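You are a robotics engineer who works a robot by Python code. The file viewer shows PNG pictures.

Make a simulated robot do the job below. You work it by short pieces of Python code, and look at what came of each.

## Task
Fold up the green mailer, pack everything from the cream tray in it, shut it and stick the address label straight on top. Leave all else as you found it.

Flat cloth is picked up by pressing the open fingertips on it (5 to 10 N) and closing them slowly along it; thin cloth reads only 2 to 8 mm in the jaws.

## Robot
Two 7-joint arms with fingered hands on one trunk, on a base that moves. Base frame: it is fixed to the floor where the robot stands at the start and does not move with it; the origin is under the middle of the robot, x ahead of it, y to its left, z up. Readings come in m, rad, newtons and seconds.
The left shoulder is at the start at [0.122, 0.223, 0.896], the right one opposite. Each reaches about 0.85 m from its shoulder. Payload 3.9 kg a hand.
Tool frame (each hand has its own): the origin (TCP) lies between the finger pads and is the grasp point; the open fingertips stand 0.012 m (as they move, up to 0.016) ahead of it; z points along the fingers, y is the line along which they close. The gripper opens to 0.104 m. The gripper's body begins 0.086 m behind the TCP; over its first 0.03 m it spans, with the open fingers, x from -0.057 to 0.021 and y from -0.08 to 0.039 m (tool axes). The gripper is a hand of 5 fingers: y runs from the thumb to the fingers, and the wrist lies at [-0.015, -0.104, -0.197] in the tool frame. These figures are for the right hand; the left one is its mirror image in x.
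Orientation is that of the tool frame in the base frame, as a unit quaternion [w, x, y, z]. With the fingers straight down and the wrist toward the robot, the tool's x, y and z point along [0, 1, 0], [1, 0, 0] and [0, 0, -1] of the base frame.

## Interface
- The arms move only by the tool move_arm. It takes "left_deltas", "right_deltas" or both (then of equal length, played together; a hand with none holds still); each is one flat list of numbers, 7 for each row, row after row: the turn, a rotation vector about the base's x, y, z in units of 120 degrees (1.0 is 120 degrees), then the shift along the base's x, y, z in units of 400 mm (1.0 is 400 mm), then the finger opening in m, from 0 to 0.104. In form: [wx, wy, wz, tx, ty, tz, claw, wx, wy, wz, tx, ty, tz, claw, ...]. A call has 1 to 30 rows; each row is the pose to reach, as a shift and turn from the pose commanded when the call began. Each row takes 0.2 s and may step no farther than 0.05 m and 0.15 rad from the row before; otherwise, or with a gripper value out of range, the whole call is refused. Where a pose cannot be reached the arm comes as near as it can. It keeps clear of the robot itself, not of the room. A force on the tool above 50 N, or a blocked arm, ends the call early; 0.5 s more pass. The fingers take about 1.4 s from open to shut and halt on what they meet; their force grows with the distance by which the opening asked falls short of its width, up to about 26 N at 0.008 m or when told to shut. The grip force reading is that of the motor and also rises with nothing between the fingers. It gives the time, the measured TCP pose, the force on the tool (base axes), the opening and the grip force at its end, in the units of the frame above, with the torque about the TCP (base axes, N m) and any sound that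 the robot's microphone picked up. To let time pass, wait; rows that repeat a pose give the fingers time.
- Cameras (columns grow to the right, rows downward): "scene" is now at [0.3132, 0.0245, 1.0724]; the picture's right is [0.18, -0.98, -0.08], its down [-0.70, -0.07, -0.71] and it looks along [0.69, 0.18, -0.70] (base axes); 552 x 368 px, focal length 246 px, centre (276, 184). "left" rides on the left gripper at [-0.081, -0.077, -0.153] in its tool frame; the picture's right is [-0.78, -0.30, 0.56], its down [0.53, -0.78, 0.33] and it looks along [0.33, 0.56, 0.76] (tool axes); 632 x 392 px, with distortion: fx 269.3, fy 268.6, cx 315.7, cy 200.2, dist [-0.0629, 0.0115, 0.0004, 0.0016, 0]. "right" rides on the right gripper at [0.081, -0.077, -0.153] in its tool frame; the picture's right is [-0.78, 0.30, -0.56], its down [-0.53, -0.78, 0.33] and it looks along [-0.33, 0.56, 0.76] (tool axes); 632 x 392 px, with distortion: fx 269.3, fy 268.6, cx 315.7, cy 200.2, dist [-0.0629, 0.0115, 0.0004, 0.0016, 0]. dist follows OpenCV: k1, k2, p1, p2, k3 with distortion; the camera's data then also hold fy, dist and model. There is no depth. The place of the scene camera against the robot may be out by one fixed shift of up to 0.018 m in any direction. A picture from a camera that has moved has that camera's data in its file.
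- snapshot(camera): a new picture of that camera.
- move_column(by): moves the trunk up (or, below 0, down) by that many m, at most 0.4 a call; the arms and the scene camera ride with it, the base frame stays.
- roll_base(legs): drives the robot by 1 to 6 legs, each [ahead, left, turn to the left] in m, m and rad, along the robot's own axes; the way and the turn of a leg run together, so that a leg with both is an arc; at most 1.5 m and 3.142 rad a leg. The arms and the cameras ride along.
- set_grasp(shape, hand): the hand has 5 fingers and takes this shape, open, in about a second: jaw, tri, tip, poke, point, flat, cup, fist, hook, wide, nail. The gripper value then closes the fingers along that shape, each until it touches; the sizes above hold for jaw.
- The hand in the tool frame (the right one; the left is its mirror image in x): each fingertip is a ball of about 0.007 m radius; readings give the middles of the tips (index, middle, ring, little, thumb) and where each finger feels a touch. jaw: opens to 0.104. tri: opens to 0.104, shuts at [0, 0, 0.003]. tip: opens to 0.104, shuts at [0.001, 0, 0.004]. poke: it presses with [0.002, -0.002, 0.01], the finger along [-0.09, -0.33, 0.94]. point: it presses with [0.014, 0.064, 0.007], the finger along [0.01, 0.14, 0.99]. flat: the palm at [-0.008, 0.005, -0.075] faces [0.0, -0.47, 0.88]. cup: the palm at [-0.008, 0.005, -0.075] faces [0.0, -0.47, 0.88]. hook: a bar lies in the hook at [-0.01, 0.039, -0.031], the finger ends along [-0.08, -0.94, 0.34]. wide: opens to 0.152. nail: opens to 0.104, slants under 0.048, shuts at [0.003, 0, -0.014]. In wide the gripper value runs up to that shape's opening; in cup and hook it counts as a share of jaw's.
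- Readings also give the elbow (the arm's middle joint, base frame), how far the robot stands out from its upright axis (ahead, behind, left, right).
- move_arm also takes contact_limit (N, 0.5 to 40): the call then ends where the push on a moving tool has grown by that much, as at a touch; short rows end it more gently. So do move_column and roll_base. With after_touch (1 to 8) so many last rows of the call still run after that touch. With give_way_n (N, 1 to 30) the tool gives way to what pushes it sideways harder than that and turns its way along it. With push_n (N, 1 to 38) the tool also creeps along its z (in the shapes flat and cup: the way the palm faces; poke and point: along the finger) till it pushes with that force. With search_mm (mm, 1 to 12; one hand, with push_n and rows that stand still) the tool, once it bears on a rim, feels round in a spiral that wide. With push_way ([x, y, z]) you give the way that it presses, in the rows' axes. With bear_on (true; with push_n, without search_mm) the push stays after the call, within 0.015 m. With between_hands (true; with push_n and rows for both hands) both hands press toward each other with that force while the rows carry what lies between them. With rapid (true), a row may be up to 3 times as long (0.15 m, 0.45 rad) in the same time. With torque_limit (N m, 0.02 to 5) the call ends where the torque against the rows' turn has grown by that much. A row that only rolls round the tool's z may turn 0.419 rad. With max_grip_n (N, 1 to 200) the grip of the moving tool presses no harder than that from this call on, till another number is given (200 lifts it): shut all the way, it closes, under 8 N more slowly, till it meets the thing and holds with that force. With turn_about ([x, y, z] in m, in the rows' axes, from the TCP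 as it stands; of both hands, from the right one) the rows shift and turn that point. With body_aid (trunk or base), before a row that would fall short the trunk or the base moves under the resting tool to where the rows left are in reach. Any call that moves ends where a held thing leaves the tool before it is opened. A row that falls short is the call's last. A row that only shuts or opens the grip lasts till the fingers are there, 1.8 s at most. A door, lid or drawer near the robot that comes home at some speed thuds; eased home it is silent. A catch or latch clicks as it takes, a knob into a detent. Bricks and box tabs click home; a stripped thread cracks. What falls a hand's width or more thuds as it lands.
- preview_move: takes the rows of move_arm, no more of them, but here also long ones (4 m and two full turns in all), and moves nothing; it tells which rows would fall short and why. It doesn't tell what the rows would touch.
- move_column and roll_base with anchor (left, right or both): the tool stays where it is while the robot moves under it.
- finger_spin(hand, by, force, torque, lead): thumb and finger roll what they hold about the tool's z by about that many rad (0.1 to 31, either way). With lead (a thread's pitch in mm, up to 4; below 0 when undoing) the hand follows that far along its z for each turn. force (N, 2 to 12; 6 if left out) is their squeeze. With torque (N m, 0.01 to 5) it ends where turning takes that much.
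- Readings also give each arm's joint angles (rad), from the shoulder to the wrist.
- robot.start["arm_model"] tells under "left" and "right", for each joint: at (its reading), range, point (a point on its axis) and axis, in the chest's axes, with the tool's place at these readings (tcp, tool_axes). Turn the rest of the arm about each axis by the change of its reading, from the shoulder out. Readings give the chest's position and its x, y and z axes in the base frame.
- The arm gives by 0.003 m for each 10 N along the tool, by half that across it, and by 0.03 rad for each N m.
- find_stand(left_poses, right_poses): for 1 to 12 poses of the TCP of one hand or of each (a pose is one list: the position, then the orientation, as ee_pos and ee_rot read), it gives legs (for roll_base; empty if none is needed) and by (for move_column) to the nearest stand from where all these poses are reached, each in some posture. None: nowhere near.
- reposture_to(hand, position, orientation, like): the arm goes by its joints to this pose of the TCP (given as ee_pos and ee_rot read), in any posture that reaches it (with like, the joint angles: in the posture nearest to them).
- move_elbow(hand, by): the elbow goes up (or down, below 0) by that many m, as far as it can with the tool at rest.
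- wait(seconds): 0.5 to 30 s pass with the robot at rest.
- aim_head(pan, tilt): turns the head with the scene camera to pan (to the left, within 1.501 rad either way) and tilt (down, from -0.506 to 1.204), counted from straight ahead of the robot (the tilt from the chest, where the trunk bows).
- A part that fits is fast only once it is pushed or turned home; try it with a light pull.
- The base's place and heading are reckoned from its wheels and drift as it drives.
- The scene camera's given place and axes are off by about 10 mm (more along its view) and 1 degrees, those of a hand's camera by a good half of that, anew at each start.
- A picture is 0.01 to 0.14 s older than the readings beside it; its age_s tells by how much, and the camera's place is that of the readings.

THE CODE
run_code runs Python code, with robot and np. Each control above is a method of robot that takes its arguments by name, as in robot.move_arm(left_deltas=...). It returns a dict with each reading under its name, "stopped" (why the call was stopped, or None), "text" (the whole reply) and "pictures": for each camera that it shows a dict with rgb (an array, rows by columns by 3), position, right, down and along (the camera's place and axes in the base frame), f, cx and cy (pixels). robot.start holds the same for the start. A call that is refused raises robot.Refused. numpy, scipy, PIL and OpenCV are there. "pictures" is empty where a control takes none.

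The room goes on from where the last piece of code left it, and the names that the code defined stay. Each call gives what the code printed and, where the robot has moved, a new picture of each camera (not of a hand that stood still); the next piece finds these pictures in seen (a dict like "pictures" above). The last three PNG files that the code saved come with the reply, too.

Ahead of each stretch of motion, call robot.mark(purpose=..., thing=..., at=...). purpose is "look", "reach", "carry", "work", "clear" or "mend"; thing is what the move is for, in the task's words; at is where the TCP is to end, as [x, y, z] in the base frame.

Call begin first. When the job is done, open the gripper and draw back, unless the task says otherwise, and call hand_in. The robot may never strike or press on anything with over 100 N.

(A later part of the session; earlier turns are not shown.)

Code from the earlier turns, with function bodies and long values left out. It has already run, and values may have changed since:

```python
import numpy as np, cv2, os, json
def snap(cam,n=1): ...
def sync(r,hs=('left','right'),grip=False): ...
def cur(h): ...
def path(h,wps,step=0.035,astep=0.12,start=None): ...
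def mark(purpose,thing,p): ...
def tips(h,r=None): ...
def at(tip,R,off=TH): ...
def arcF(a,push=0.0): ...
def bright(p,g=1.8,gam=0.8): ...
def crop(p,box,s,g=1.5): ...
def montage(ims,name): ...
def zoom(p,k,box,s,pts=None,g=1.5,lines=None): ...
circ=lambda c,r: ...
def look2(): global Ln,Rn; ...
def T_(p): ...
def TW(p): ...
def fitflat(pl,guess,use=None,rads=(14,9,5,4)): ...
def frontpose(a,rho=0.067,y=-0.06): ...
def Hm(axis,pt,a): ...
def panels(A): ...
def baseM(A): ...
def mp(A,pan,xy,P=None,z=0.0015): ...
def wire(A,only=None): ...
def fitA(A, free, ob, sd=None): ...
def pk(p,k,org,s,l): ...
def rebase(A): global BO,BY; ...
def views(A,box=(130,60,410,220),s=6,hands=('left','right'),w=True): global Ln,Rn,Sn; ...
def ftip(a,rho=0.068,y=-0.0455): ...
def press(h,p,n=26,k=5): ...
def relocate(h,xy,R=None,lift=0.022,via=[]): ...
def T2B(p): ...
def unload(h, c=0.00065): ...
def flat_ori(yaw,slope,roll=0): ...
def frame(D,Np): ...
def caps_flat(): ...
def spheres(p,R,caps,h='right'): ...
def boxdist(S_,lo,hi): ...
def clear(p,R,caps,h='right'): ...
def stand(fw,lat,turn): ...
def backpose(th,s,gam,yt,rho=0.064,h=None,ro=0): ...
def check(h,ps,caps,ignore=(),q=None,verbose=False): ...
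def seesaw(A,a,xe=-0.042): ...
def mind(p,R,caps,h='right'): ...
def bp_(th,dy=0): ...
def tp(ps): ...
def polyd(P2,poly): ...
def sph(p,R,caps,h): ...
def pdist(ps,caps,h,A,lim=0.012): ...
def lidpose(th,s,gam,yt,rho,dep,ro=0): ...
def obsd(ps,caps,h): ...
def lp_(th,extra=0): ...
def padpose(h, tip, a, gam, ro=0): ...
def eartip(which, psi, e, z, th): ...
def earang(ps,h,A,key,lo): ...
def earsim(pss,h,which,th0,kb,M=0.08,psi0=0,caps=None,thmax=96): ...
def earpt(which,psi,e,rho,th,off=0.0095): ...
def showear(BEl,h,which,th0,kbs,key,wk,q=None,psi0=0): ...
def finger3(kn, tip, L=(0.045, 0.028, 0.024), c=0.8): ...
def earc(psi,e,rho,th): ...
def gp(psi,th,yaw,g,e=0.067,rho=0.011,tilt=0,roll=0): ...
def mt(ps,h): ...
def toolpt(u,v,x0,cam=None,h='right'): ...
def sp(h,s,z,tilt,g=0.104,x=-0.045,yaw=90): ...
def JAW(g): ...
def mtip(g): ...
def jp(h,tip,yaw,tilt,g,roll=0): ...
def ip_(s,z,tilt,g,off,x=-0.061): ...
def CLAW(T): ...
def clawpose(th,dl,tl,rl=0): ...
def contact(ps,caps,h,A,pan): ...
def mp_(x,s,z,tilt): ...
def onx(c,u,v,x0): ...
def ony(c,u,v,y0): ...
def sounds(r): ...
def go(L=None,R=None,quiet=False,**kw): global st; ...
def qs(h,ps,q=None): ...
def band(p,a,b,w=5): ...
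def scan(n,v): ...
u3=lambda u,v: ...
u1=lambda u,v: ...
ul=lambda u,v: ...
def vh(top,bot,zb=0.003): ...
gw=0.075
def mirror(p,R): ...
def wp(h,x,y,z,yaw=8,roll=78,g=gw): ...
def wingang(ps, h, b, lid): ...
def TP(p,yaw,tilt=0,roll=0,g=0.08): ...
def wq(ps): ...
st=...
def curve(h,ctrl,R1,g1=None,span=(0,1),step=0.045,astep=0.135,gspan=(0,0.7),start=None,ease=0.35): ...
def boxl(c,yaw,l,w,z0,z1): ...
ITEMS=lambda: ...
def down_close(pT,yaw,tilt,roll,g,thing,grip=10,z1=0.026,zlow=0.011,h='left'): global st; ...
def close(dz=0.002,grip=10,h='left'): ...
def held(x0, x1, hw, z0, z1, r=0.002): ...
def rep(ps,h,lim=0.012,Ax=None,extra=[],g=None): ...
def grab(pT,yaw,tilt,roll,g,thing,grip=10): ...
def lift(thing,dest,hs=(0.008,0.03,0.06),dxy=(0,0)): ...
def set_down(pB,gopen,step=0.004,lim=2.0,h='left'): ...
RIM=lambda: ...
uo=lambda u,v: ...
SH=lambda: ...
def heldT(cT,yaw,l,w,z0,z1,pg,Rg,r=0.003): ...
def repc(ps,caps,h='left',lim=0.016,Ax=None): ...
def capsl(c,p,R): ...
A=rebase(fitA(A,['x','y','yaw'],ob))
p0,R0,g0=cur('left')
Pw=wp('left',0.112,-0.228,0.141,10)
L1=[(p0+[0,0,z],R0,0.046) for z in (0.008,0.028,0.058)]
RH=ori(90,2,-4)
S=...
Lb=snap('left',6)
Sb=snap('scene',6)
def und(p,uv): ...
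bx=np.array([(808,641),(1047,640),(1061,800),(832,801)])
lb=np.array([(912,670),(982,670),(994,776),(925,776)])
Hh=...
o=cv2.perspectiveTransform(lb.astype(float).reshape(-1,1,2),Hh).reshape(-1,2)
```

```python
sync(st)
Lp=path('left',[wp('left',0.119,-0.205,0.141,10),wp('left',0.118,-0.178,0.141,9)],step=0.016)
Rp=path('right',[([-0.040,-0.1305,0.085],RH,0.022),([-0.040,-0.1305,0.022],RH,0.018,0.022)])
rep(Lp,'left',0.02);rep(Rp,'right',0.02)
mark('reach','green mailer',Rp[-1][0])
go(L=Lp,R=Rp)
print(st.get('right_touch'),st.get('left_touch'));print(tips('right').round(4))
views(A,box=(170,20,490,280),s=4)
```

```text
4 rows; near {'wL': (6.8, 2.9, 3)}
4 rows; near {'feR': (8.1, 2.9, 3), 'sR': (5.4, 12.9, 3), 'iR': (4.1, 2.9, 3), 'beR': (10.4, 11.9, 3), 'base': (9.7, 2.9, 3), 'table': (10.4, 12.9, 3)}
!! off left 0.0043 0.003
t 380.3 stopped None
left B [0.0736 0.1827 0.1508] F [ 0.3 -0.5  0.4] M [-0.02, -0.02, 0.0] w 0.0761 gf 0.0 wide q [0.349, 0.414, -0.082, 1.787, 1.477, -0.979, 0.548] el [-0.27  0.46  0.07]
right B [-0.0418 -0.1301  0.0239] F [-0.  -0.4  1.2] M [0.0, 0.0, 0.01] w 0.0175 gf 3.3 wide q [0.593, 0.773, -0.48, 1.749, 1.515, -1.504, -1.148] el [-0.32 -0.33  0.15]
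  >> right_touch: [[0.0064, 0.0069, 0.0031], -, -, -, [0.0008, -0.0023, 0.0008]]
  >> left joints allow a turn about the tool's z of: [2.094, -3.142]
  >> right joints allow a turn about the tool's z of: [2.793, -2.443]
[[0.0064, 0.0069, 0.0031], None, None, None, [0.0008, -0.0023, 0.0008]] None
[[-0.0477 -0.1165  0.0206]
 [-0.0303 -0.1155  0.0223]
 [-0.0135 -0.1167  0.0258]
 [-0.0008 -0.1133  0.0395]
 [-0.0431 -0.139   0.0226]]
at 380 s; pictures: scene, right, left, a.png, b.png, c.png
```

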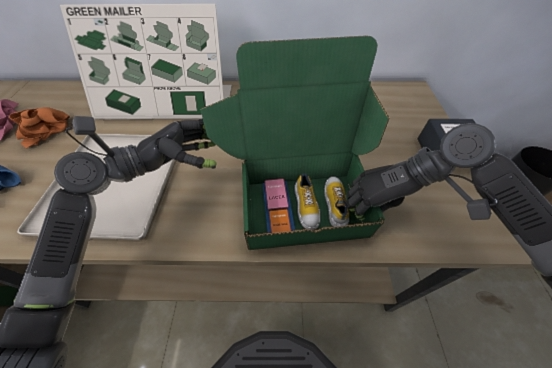

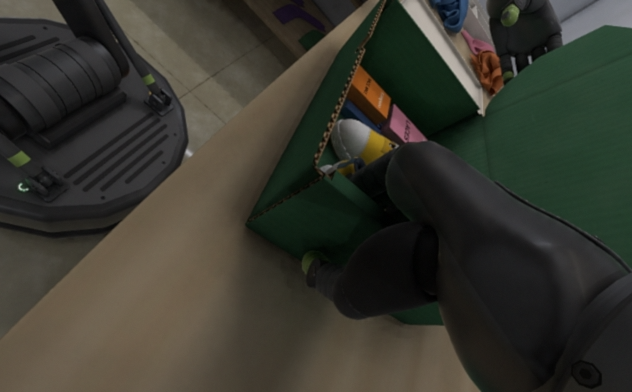

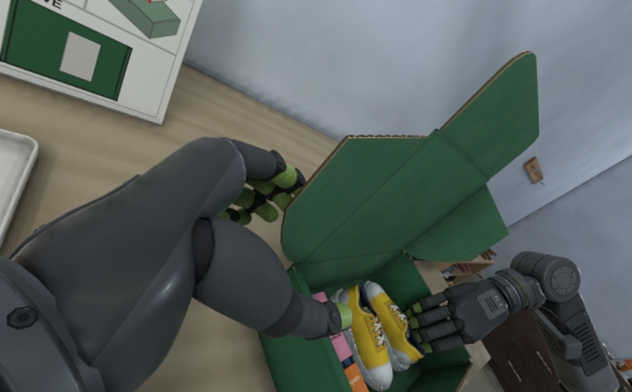

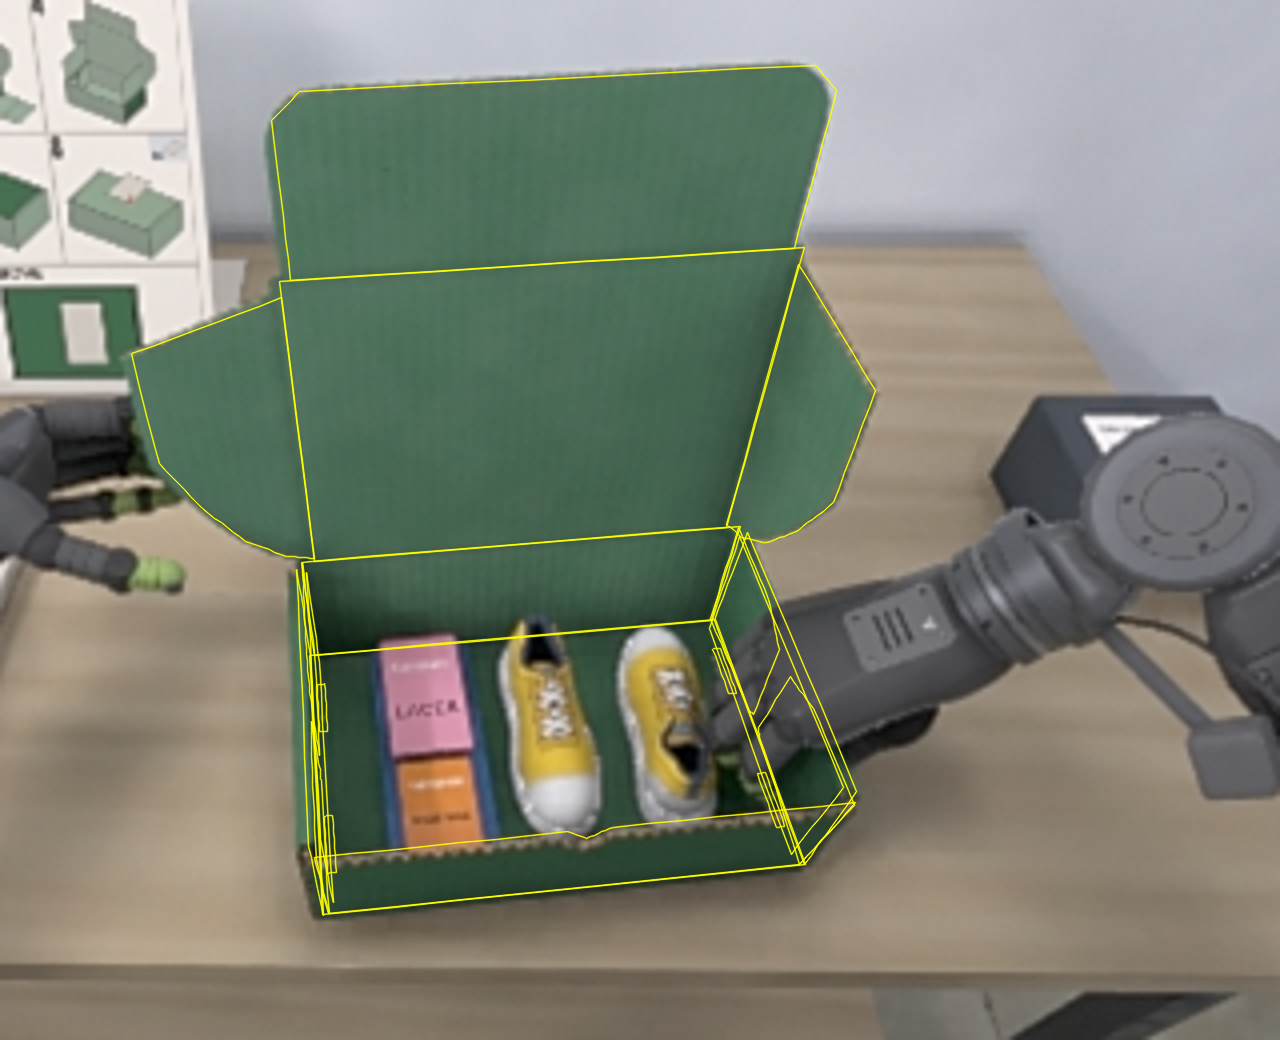

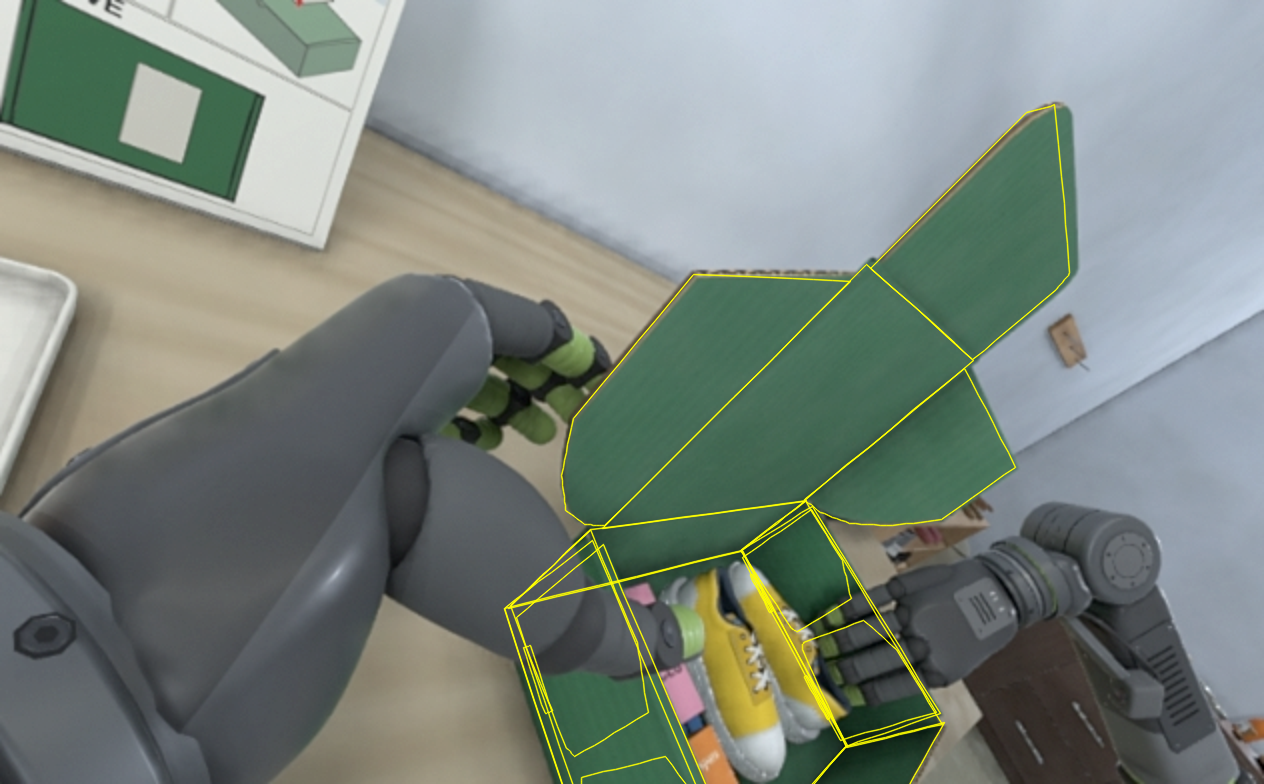

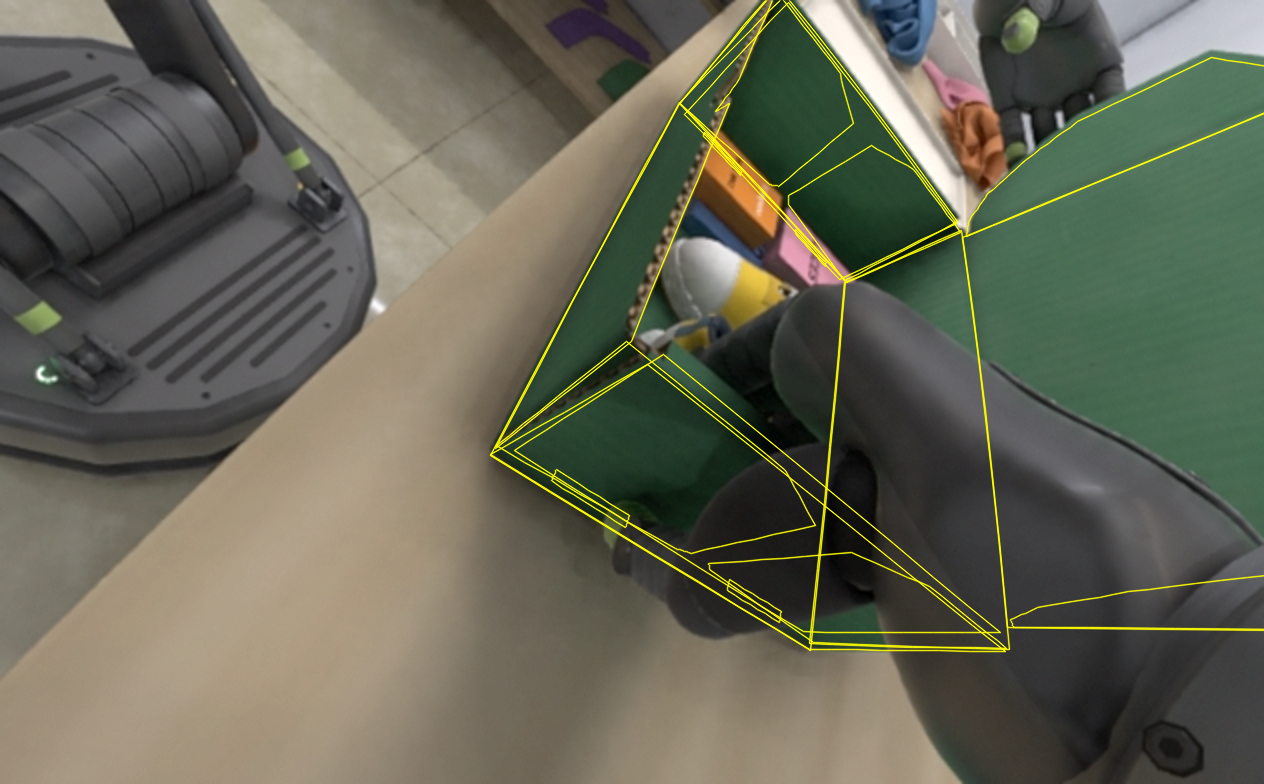

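```python
sync(st,['right']);p,R,g=cur('right')
mark('work','green mailer',[p[0],p[1],0.013])
p1=np.array([p[0],p[1],0.0155])
go(R=[(p1,R,g),(p1,R,0.0)],max_grip_n=20,quiet=True);print(st['stopped'],st['right_contact_force'],st['right_grip_width'],st['right_grasp_force'],st.get('right_touch'))
if not st['stopped']:
    sync(st,['right']);p,R,g=cur('right')
    go(R=[(p,R,0.0)]*5,push_n=26,bear_on=True,push_way=[0,0,-1])
print(tips('right').round(4))
views(A,box=(170,20,490,280),s=4)
```

```text
stopped in row 2 (right hand): the held thing left the tool; the commanded pose is now the measured one [-0.5, 0.7, 0.9] 0.0131 19.5 [[0.006, 0.0072, 0.0033], [-0.0111, 0.0067, 0.0032], [-0.0272, 0.0063, -0.0004], [-0.0422, 0.0065, -0.0116], [0.001, -0.0016, 0.0014]]
[[-0.0473 -0.1189  0.0116]
 [-0.0306 -0.1179  0.0138]
 [-0.0149 -0.1183  0.0171]
 [-0.0002 -0.1181  0.0303]
 [-0.0421 -0.1373  0.0136]]
at 381 s; pictures: scene, right, a.png, b.png, c.png
```

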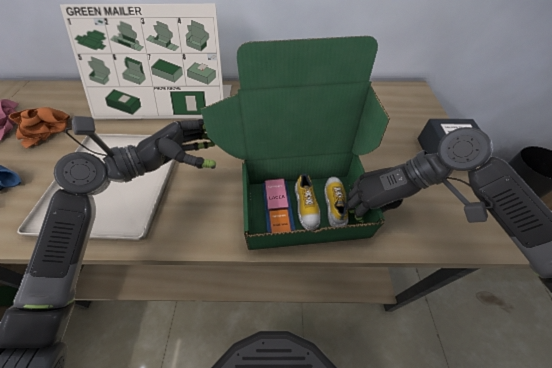

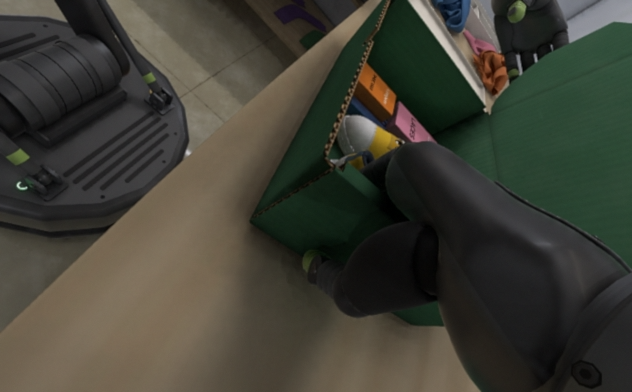

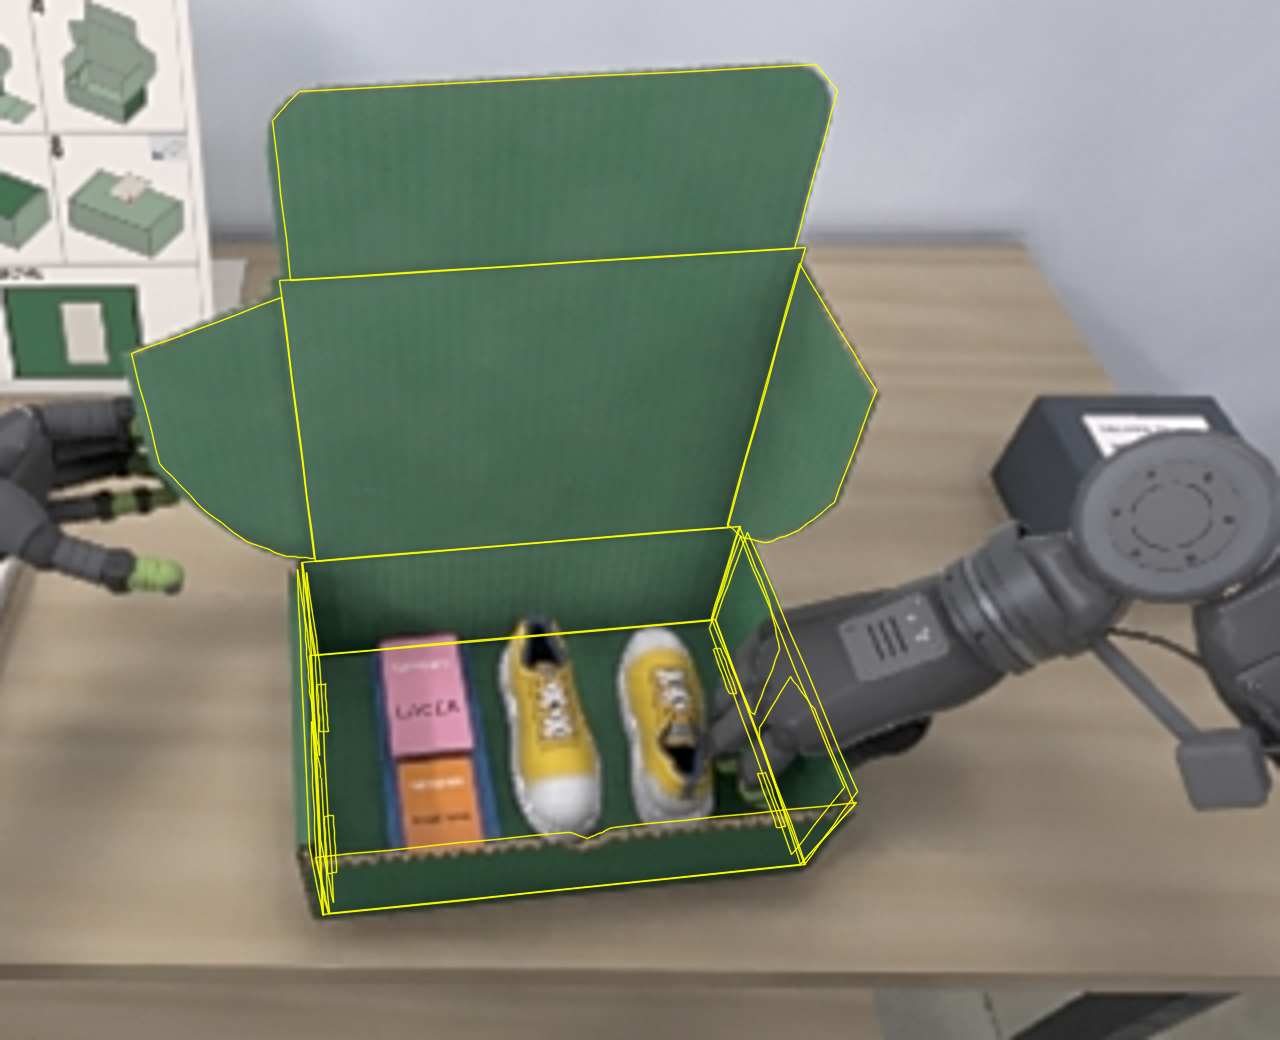

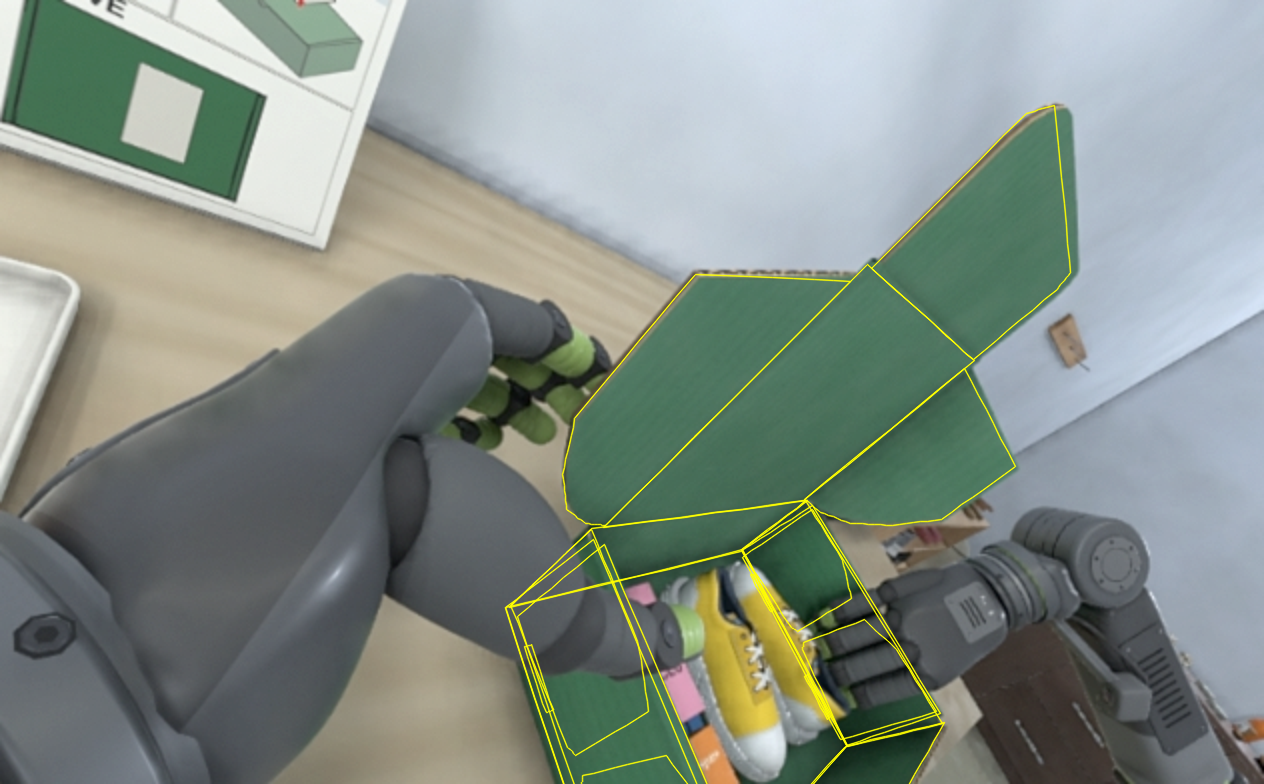

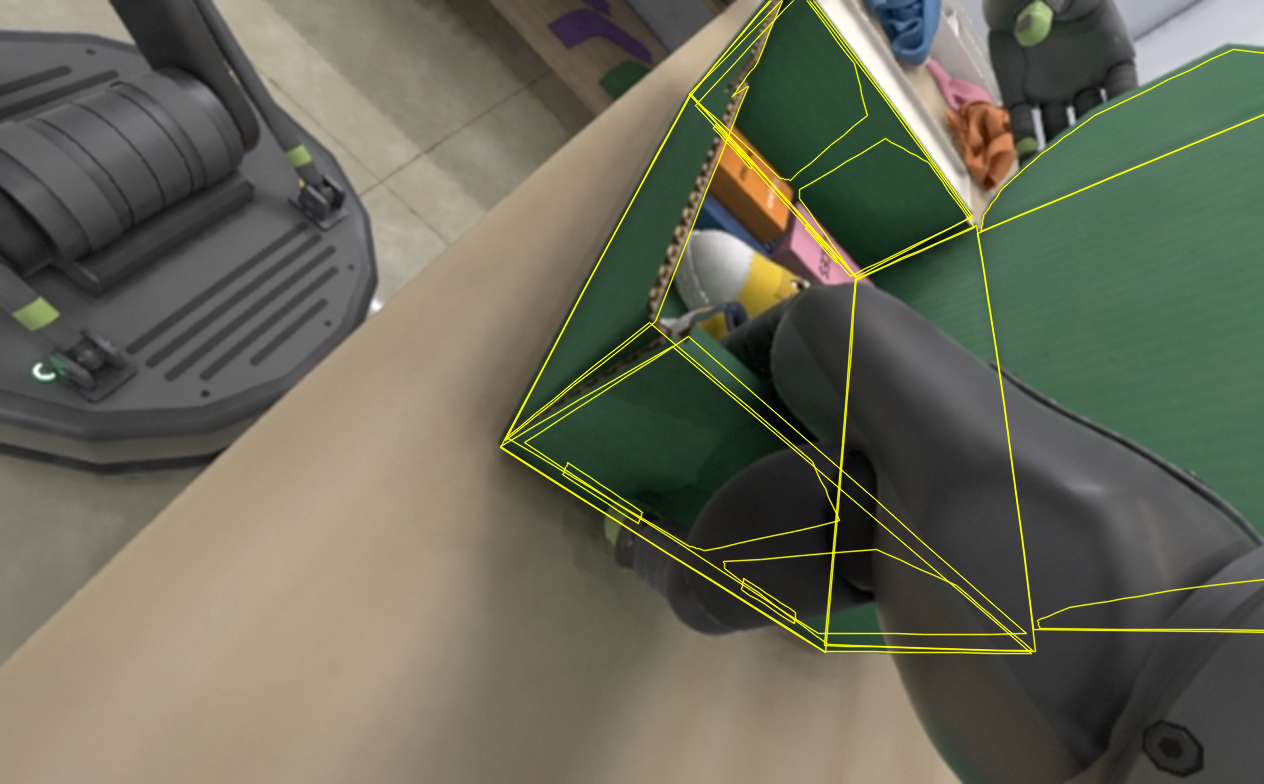

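```python
sync(st,['right']);p,R,g=cur('right')
go(R=[(p,R,0.0)]*5,push_n=26,bear_on=True,push_way=[0,0,-1],quiet=True)
print(st['stopped'],st['right_contact_force'],st['right_grip_width'],st['right_grasp_force']);print(tips('right').round(4))
if not st['stopped'] and st['right_contact_force'][2]>15:
    sync(st,['left'])
    ps=[wp('left',x,y-0.002,0.142,a) for x,y,a in S[1:6]]
    Lp=path('left',ps,step=0.022)
    mark('work','green mailer',ps[-1][0])
    go(L=Lp)
    print(st['right_contact_force'],st['right_moment'])
views(A,box=(170,20,490,280),s=4)
```

```text
None [-2.6, -3.2, 24.1] 0.0125 19.7
[[-0.0465 -0.1182  0.0101]
 [-0.0297 -0.1183  0.0118]
 [-0.0129 -0.1179  0.0159]
 [ 0.0007 -0.119   0.0291]
 [-0.0399 -0.1379  0.0124]]
t 384.9 stopped None
left B [0.0026 0.1049 0.1538] F [ 0.9  2.  -0.4] M [-0.01, -0.01, 0.08] w 0.0758 gf 0.0 wide q [0.108, 0.209, -0.206, 2.178, 0.808, -0.85, 0.986] el [-0.35  0.41  0.03]
  >> left_touch: [[-0.01, 0.0462, 0.0113], -, -, -, -]
  >> right_still pressing with: 26
  >> right_touch: [[0.0061, 0.0073, 0.0044], [-0.011, 0.0061, 0.002], [-0.0281, 0.0059, -0.0005], [-0.041, 0.0069, -0.012], [-0.0001, -0.0029, 0.0007]]
  >> left joints allow a turn about the tool's z of: [0.349, -2.094]
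[-2.1, -1.9, 25.3] [0.07, -0.03, 0.13]
at 385 s; pictures: scene, right, left, a.png, b.png, c.png
```

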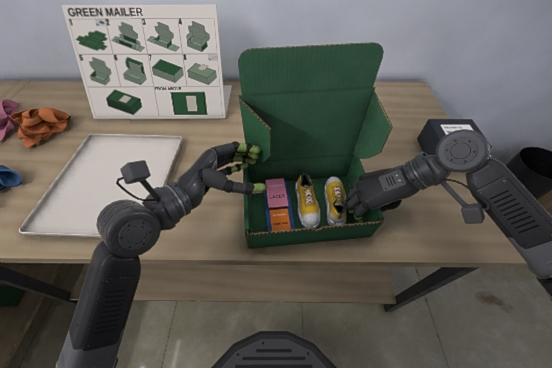

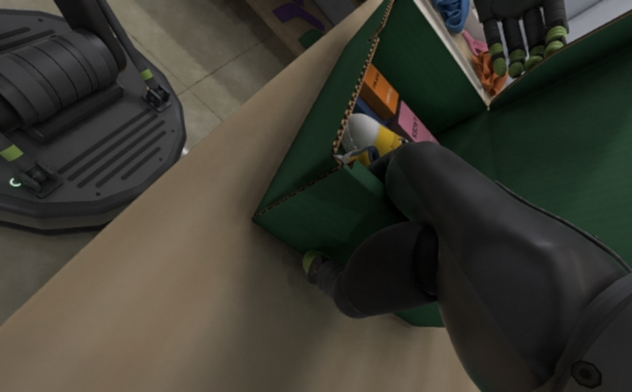

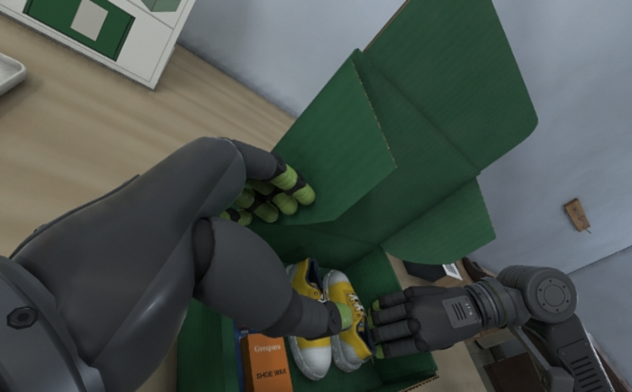

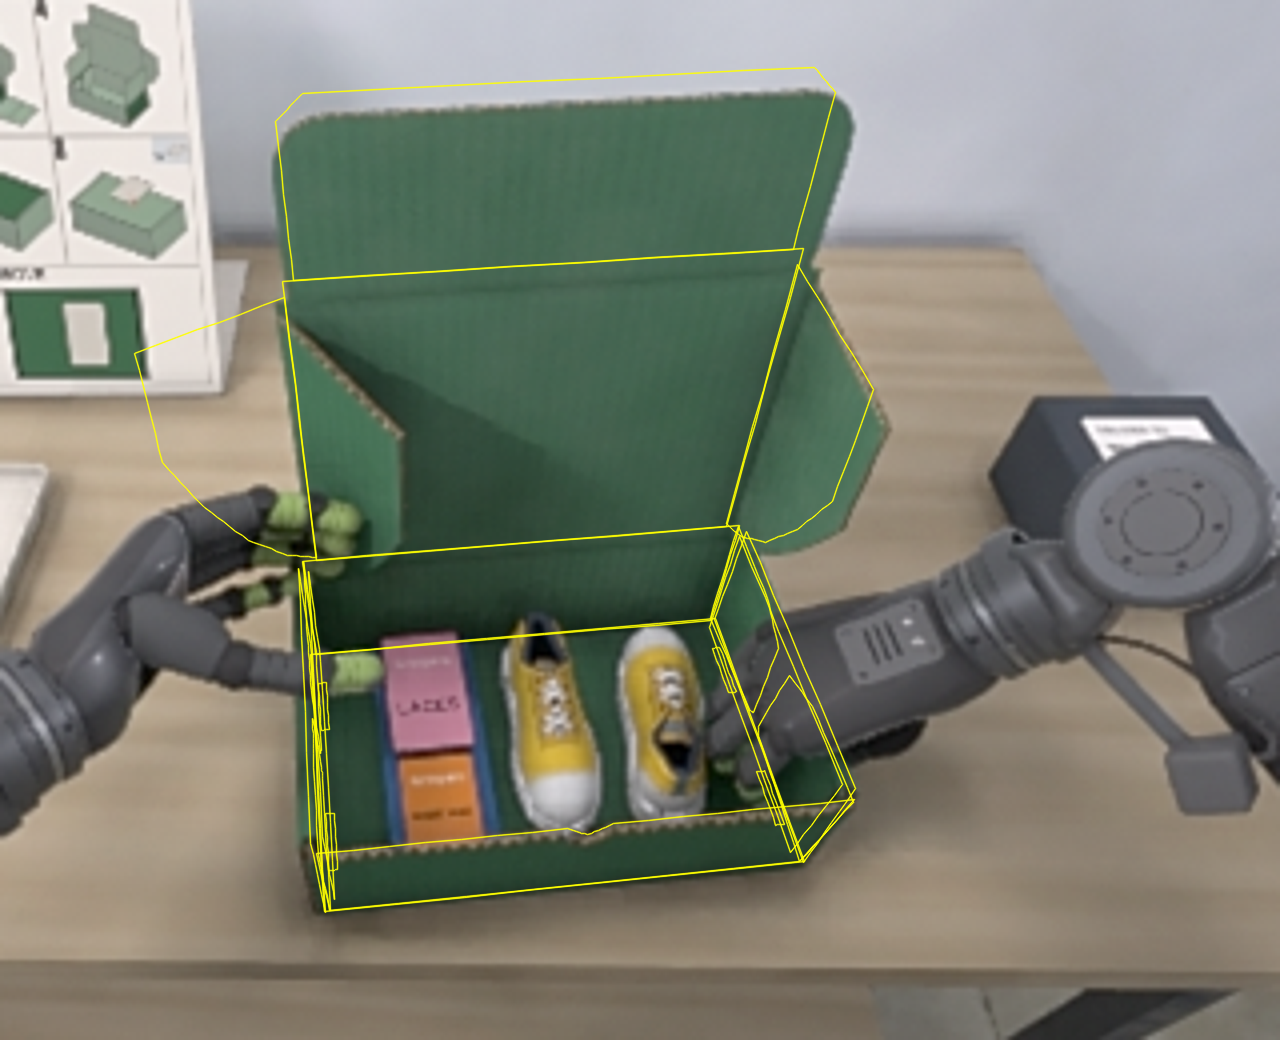

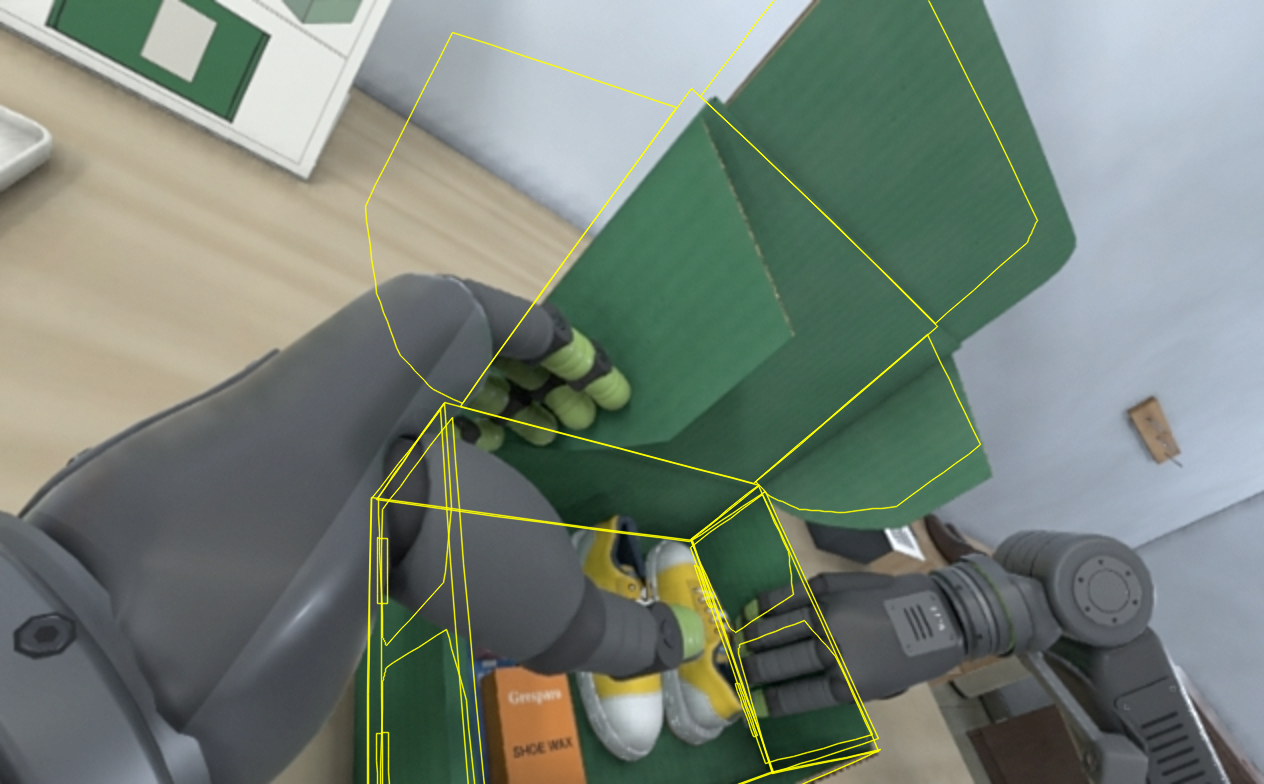

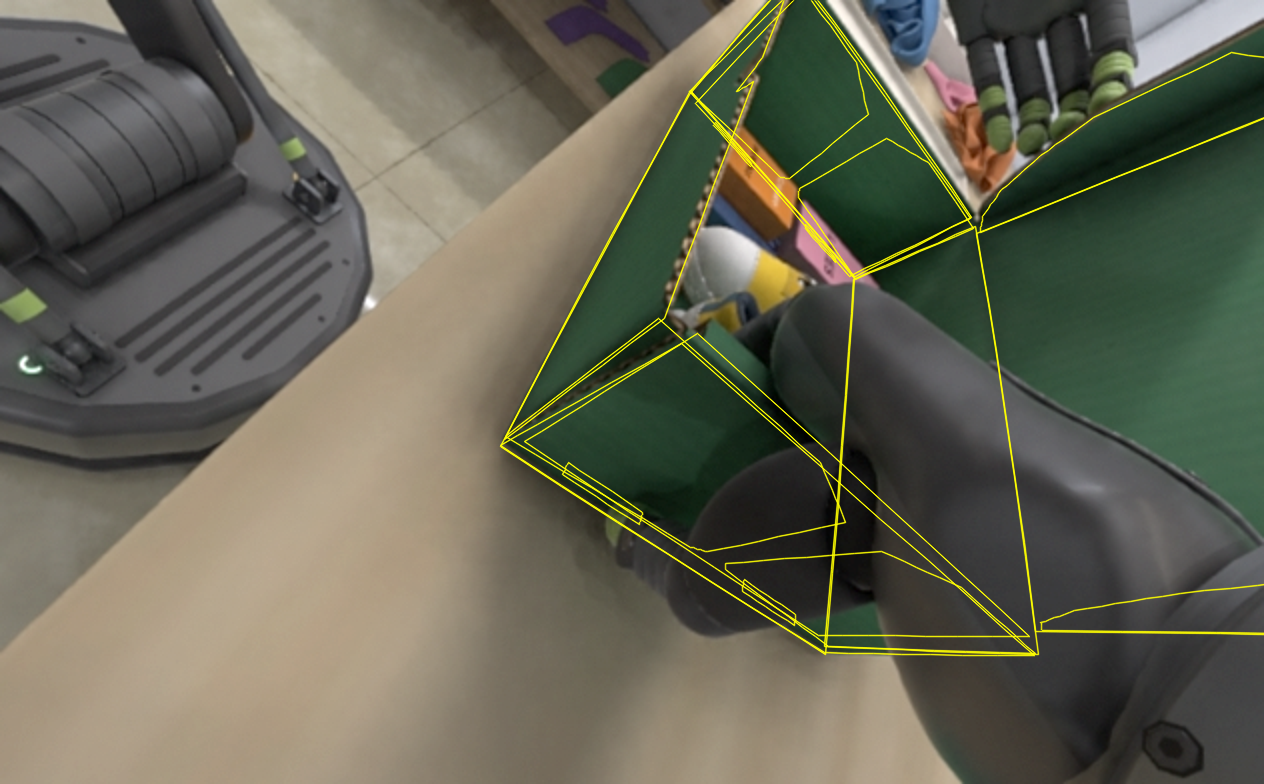

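```python
ps=[wp('left',x,y,0.143,a) for x,y,a in S[6:]]
Lp=path('left',ps,step=0.022)
mark('work','green mailer',ps[-1][0])
go(L=Lp)
views({**A,'wL':158},box=(170,20,490,280),s=4)
```

```text
t 386.1 stopped None
left B [0.0313 0.0695 0.1546] F [-0.6  1.9  0. ] M [0.0, 0.04, 0.06] w 0.0766 gf 0.1 wide q [0.19, 0.147, -0.33, 2.107, 0.548, -0.791, 1.159] el [-0.33  0.38  0.03]
  >> left_touch: [-, [0.0118, 0.061, -0.005], -, -, -]
  >> right_still pressing with: 26
  >> right_touch: [[0.0073, 0.008, 0.0051], [-0.0114, 0.0059, 0.003], [-0.0272, 0.0063, 0.0], [-0.0424, 0.0062, -0.0123], [-0.0005, -0.0029, 0.0004]]
  >> left joints allow a turn about the tool's z of: [5.76, -1.047]
at 386 s; pictures: scene, left, a.png, b.png, c.png
```

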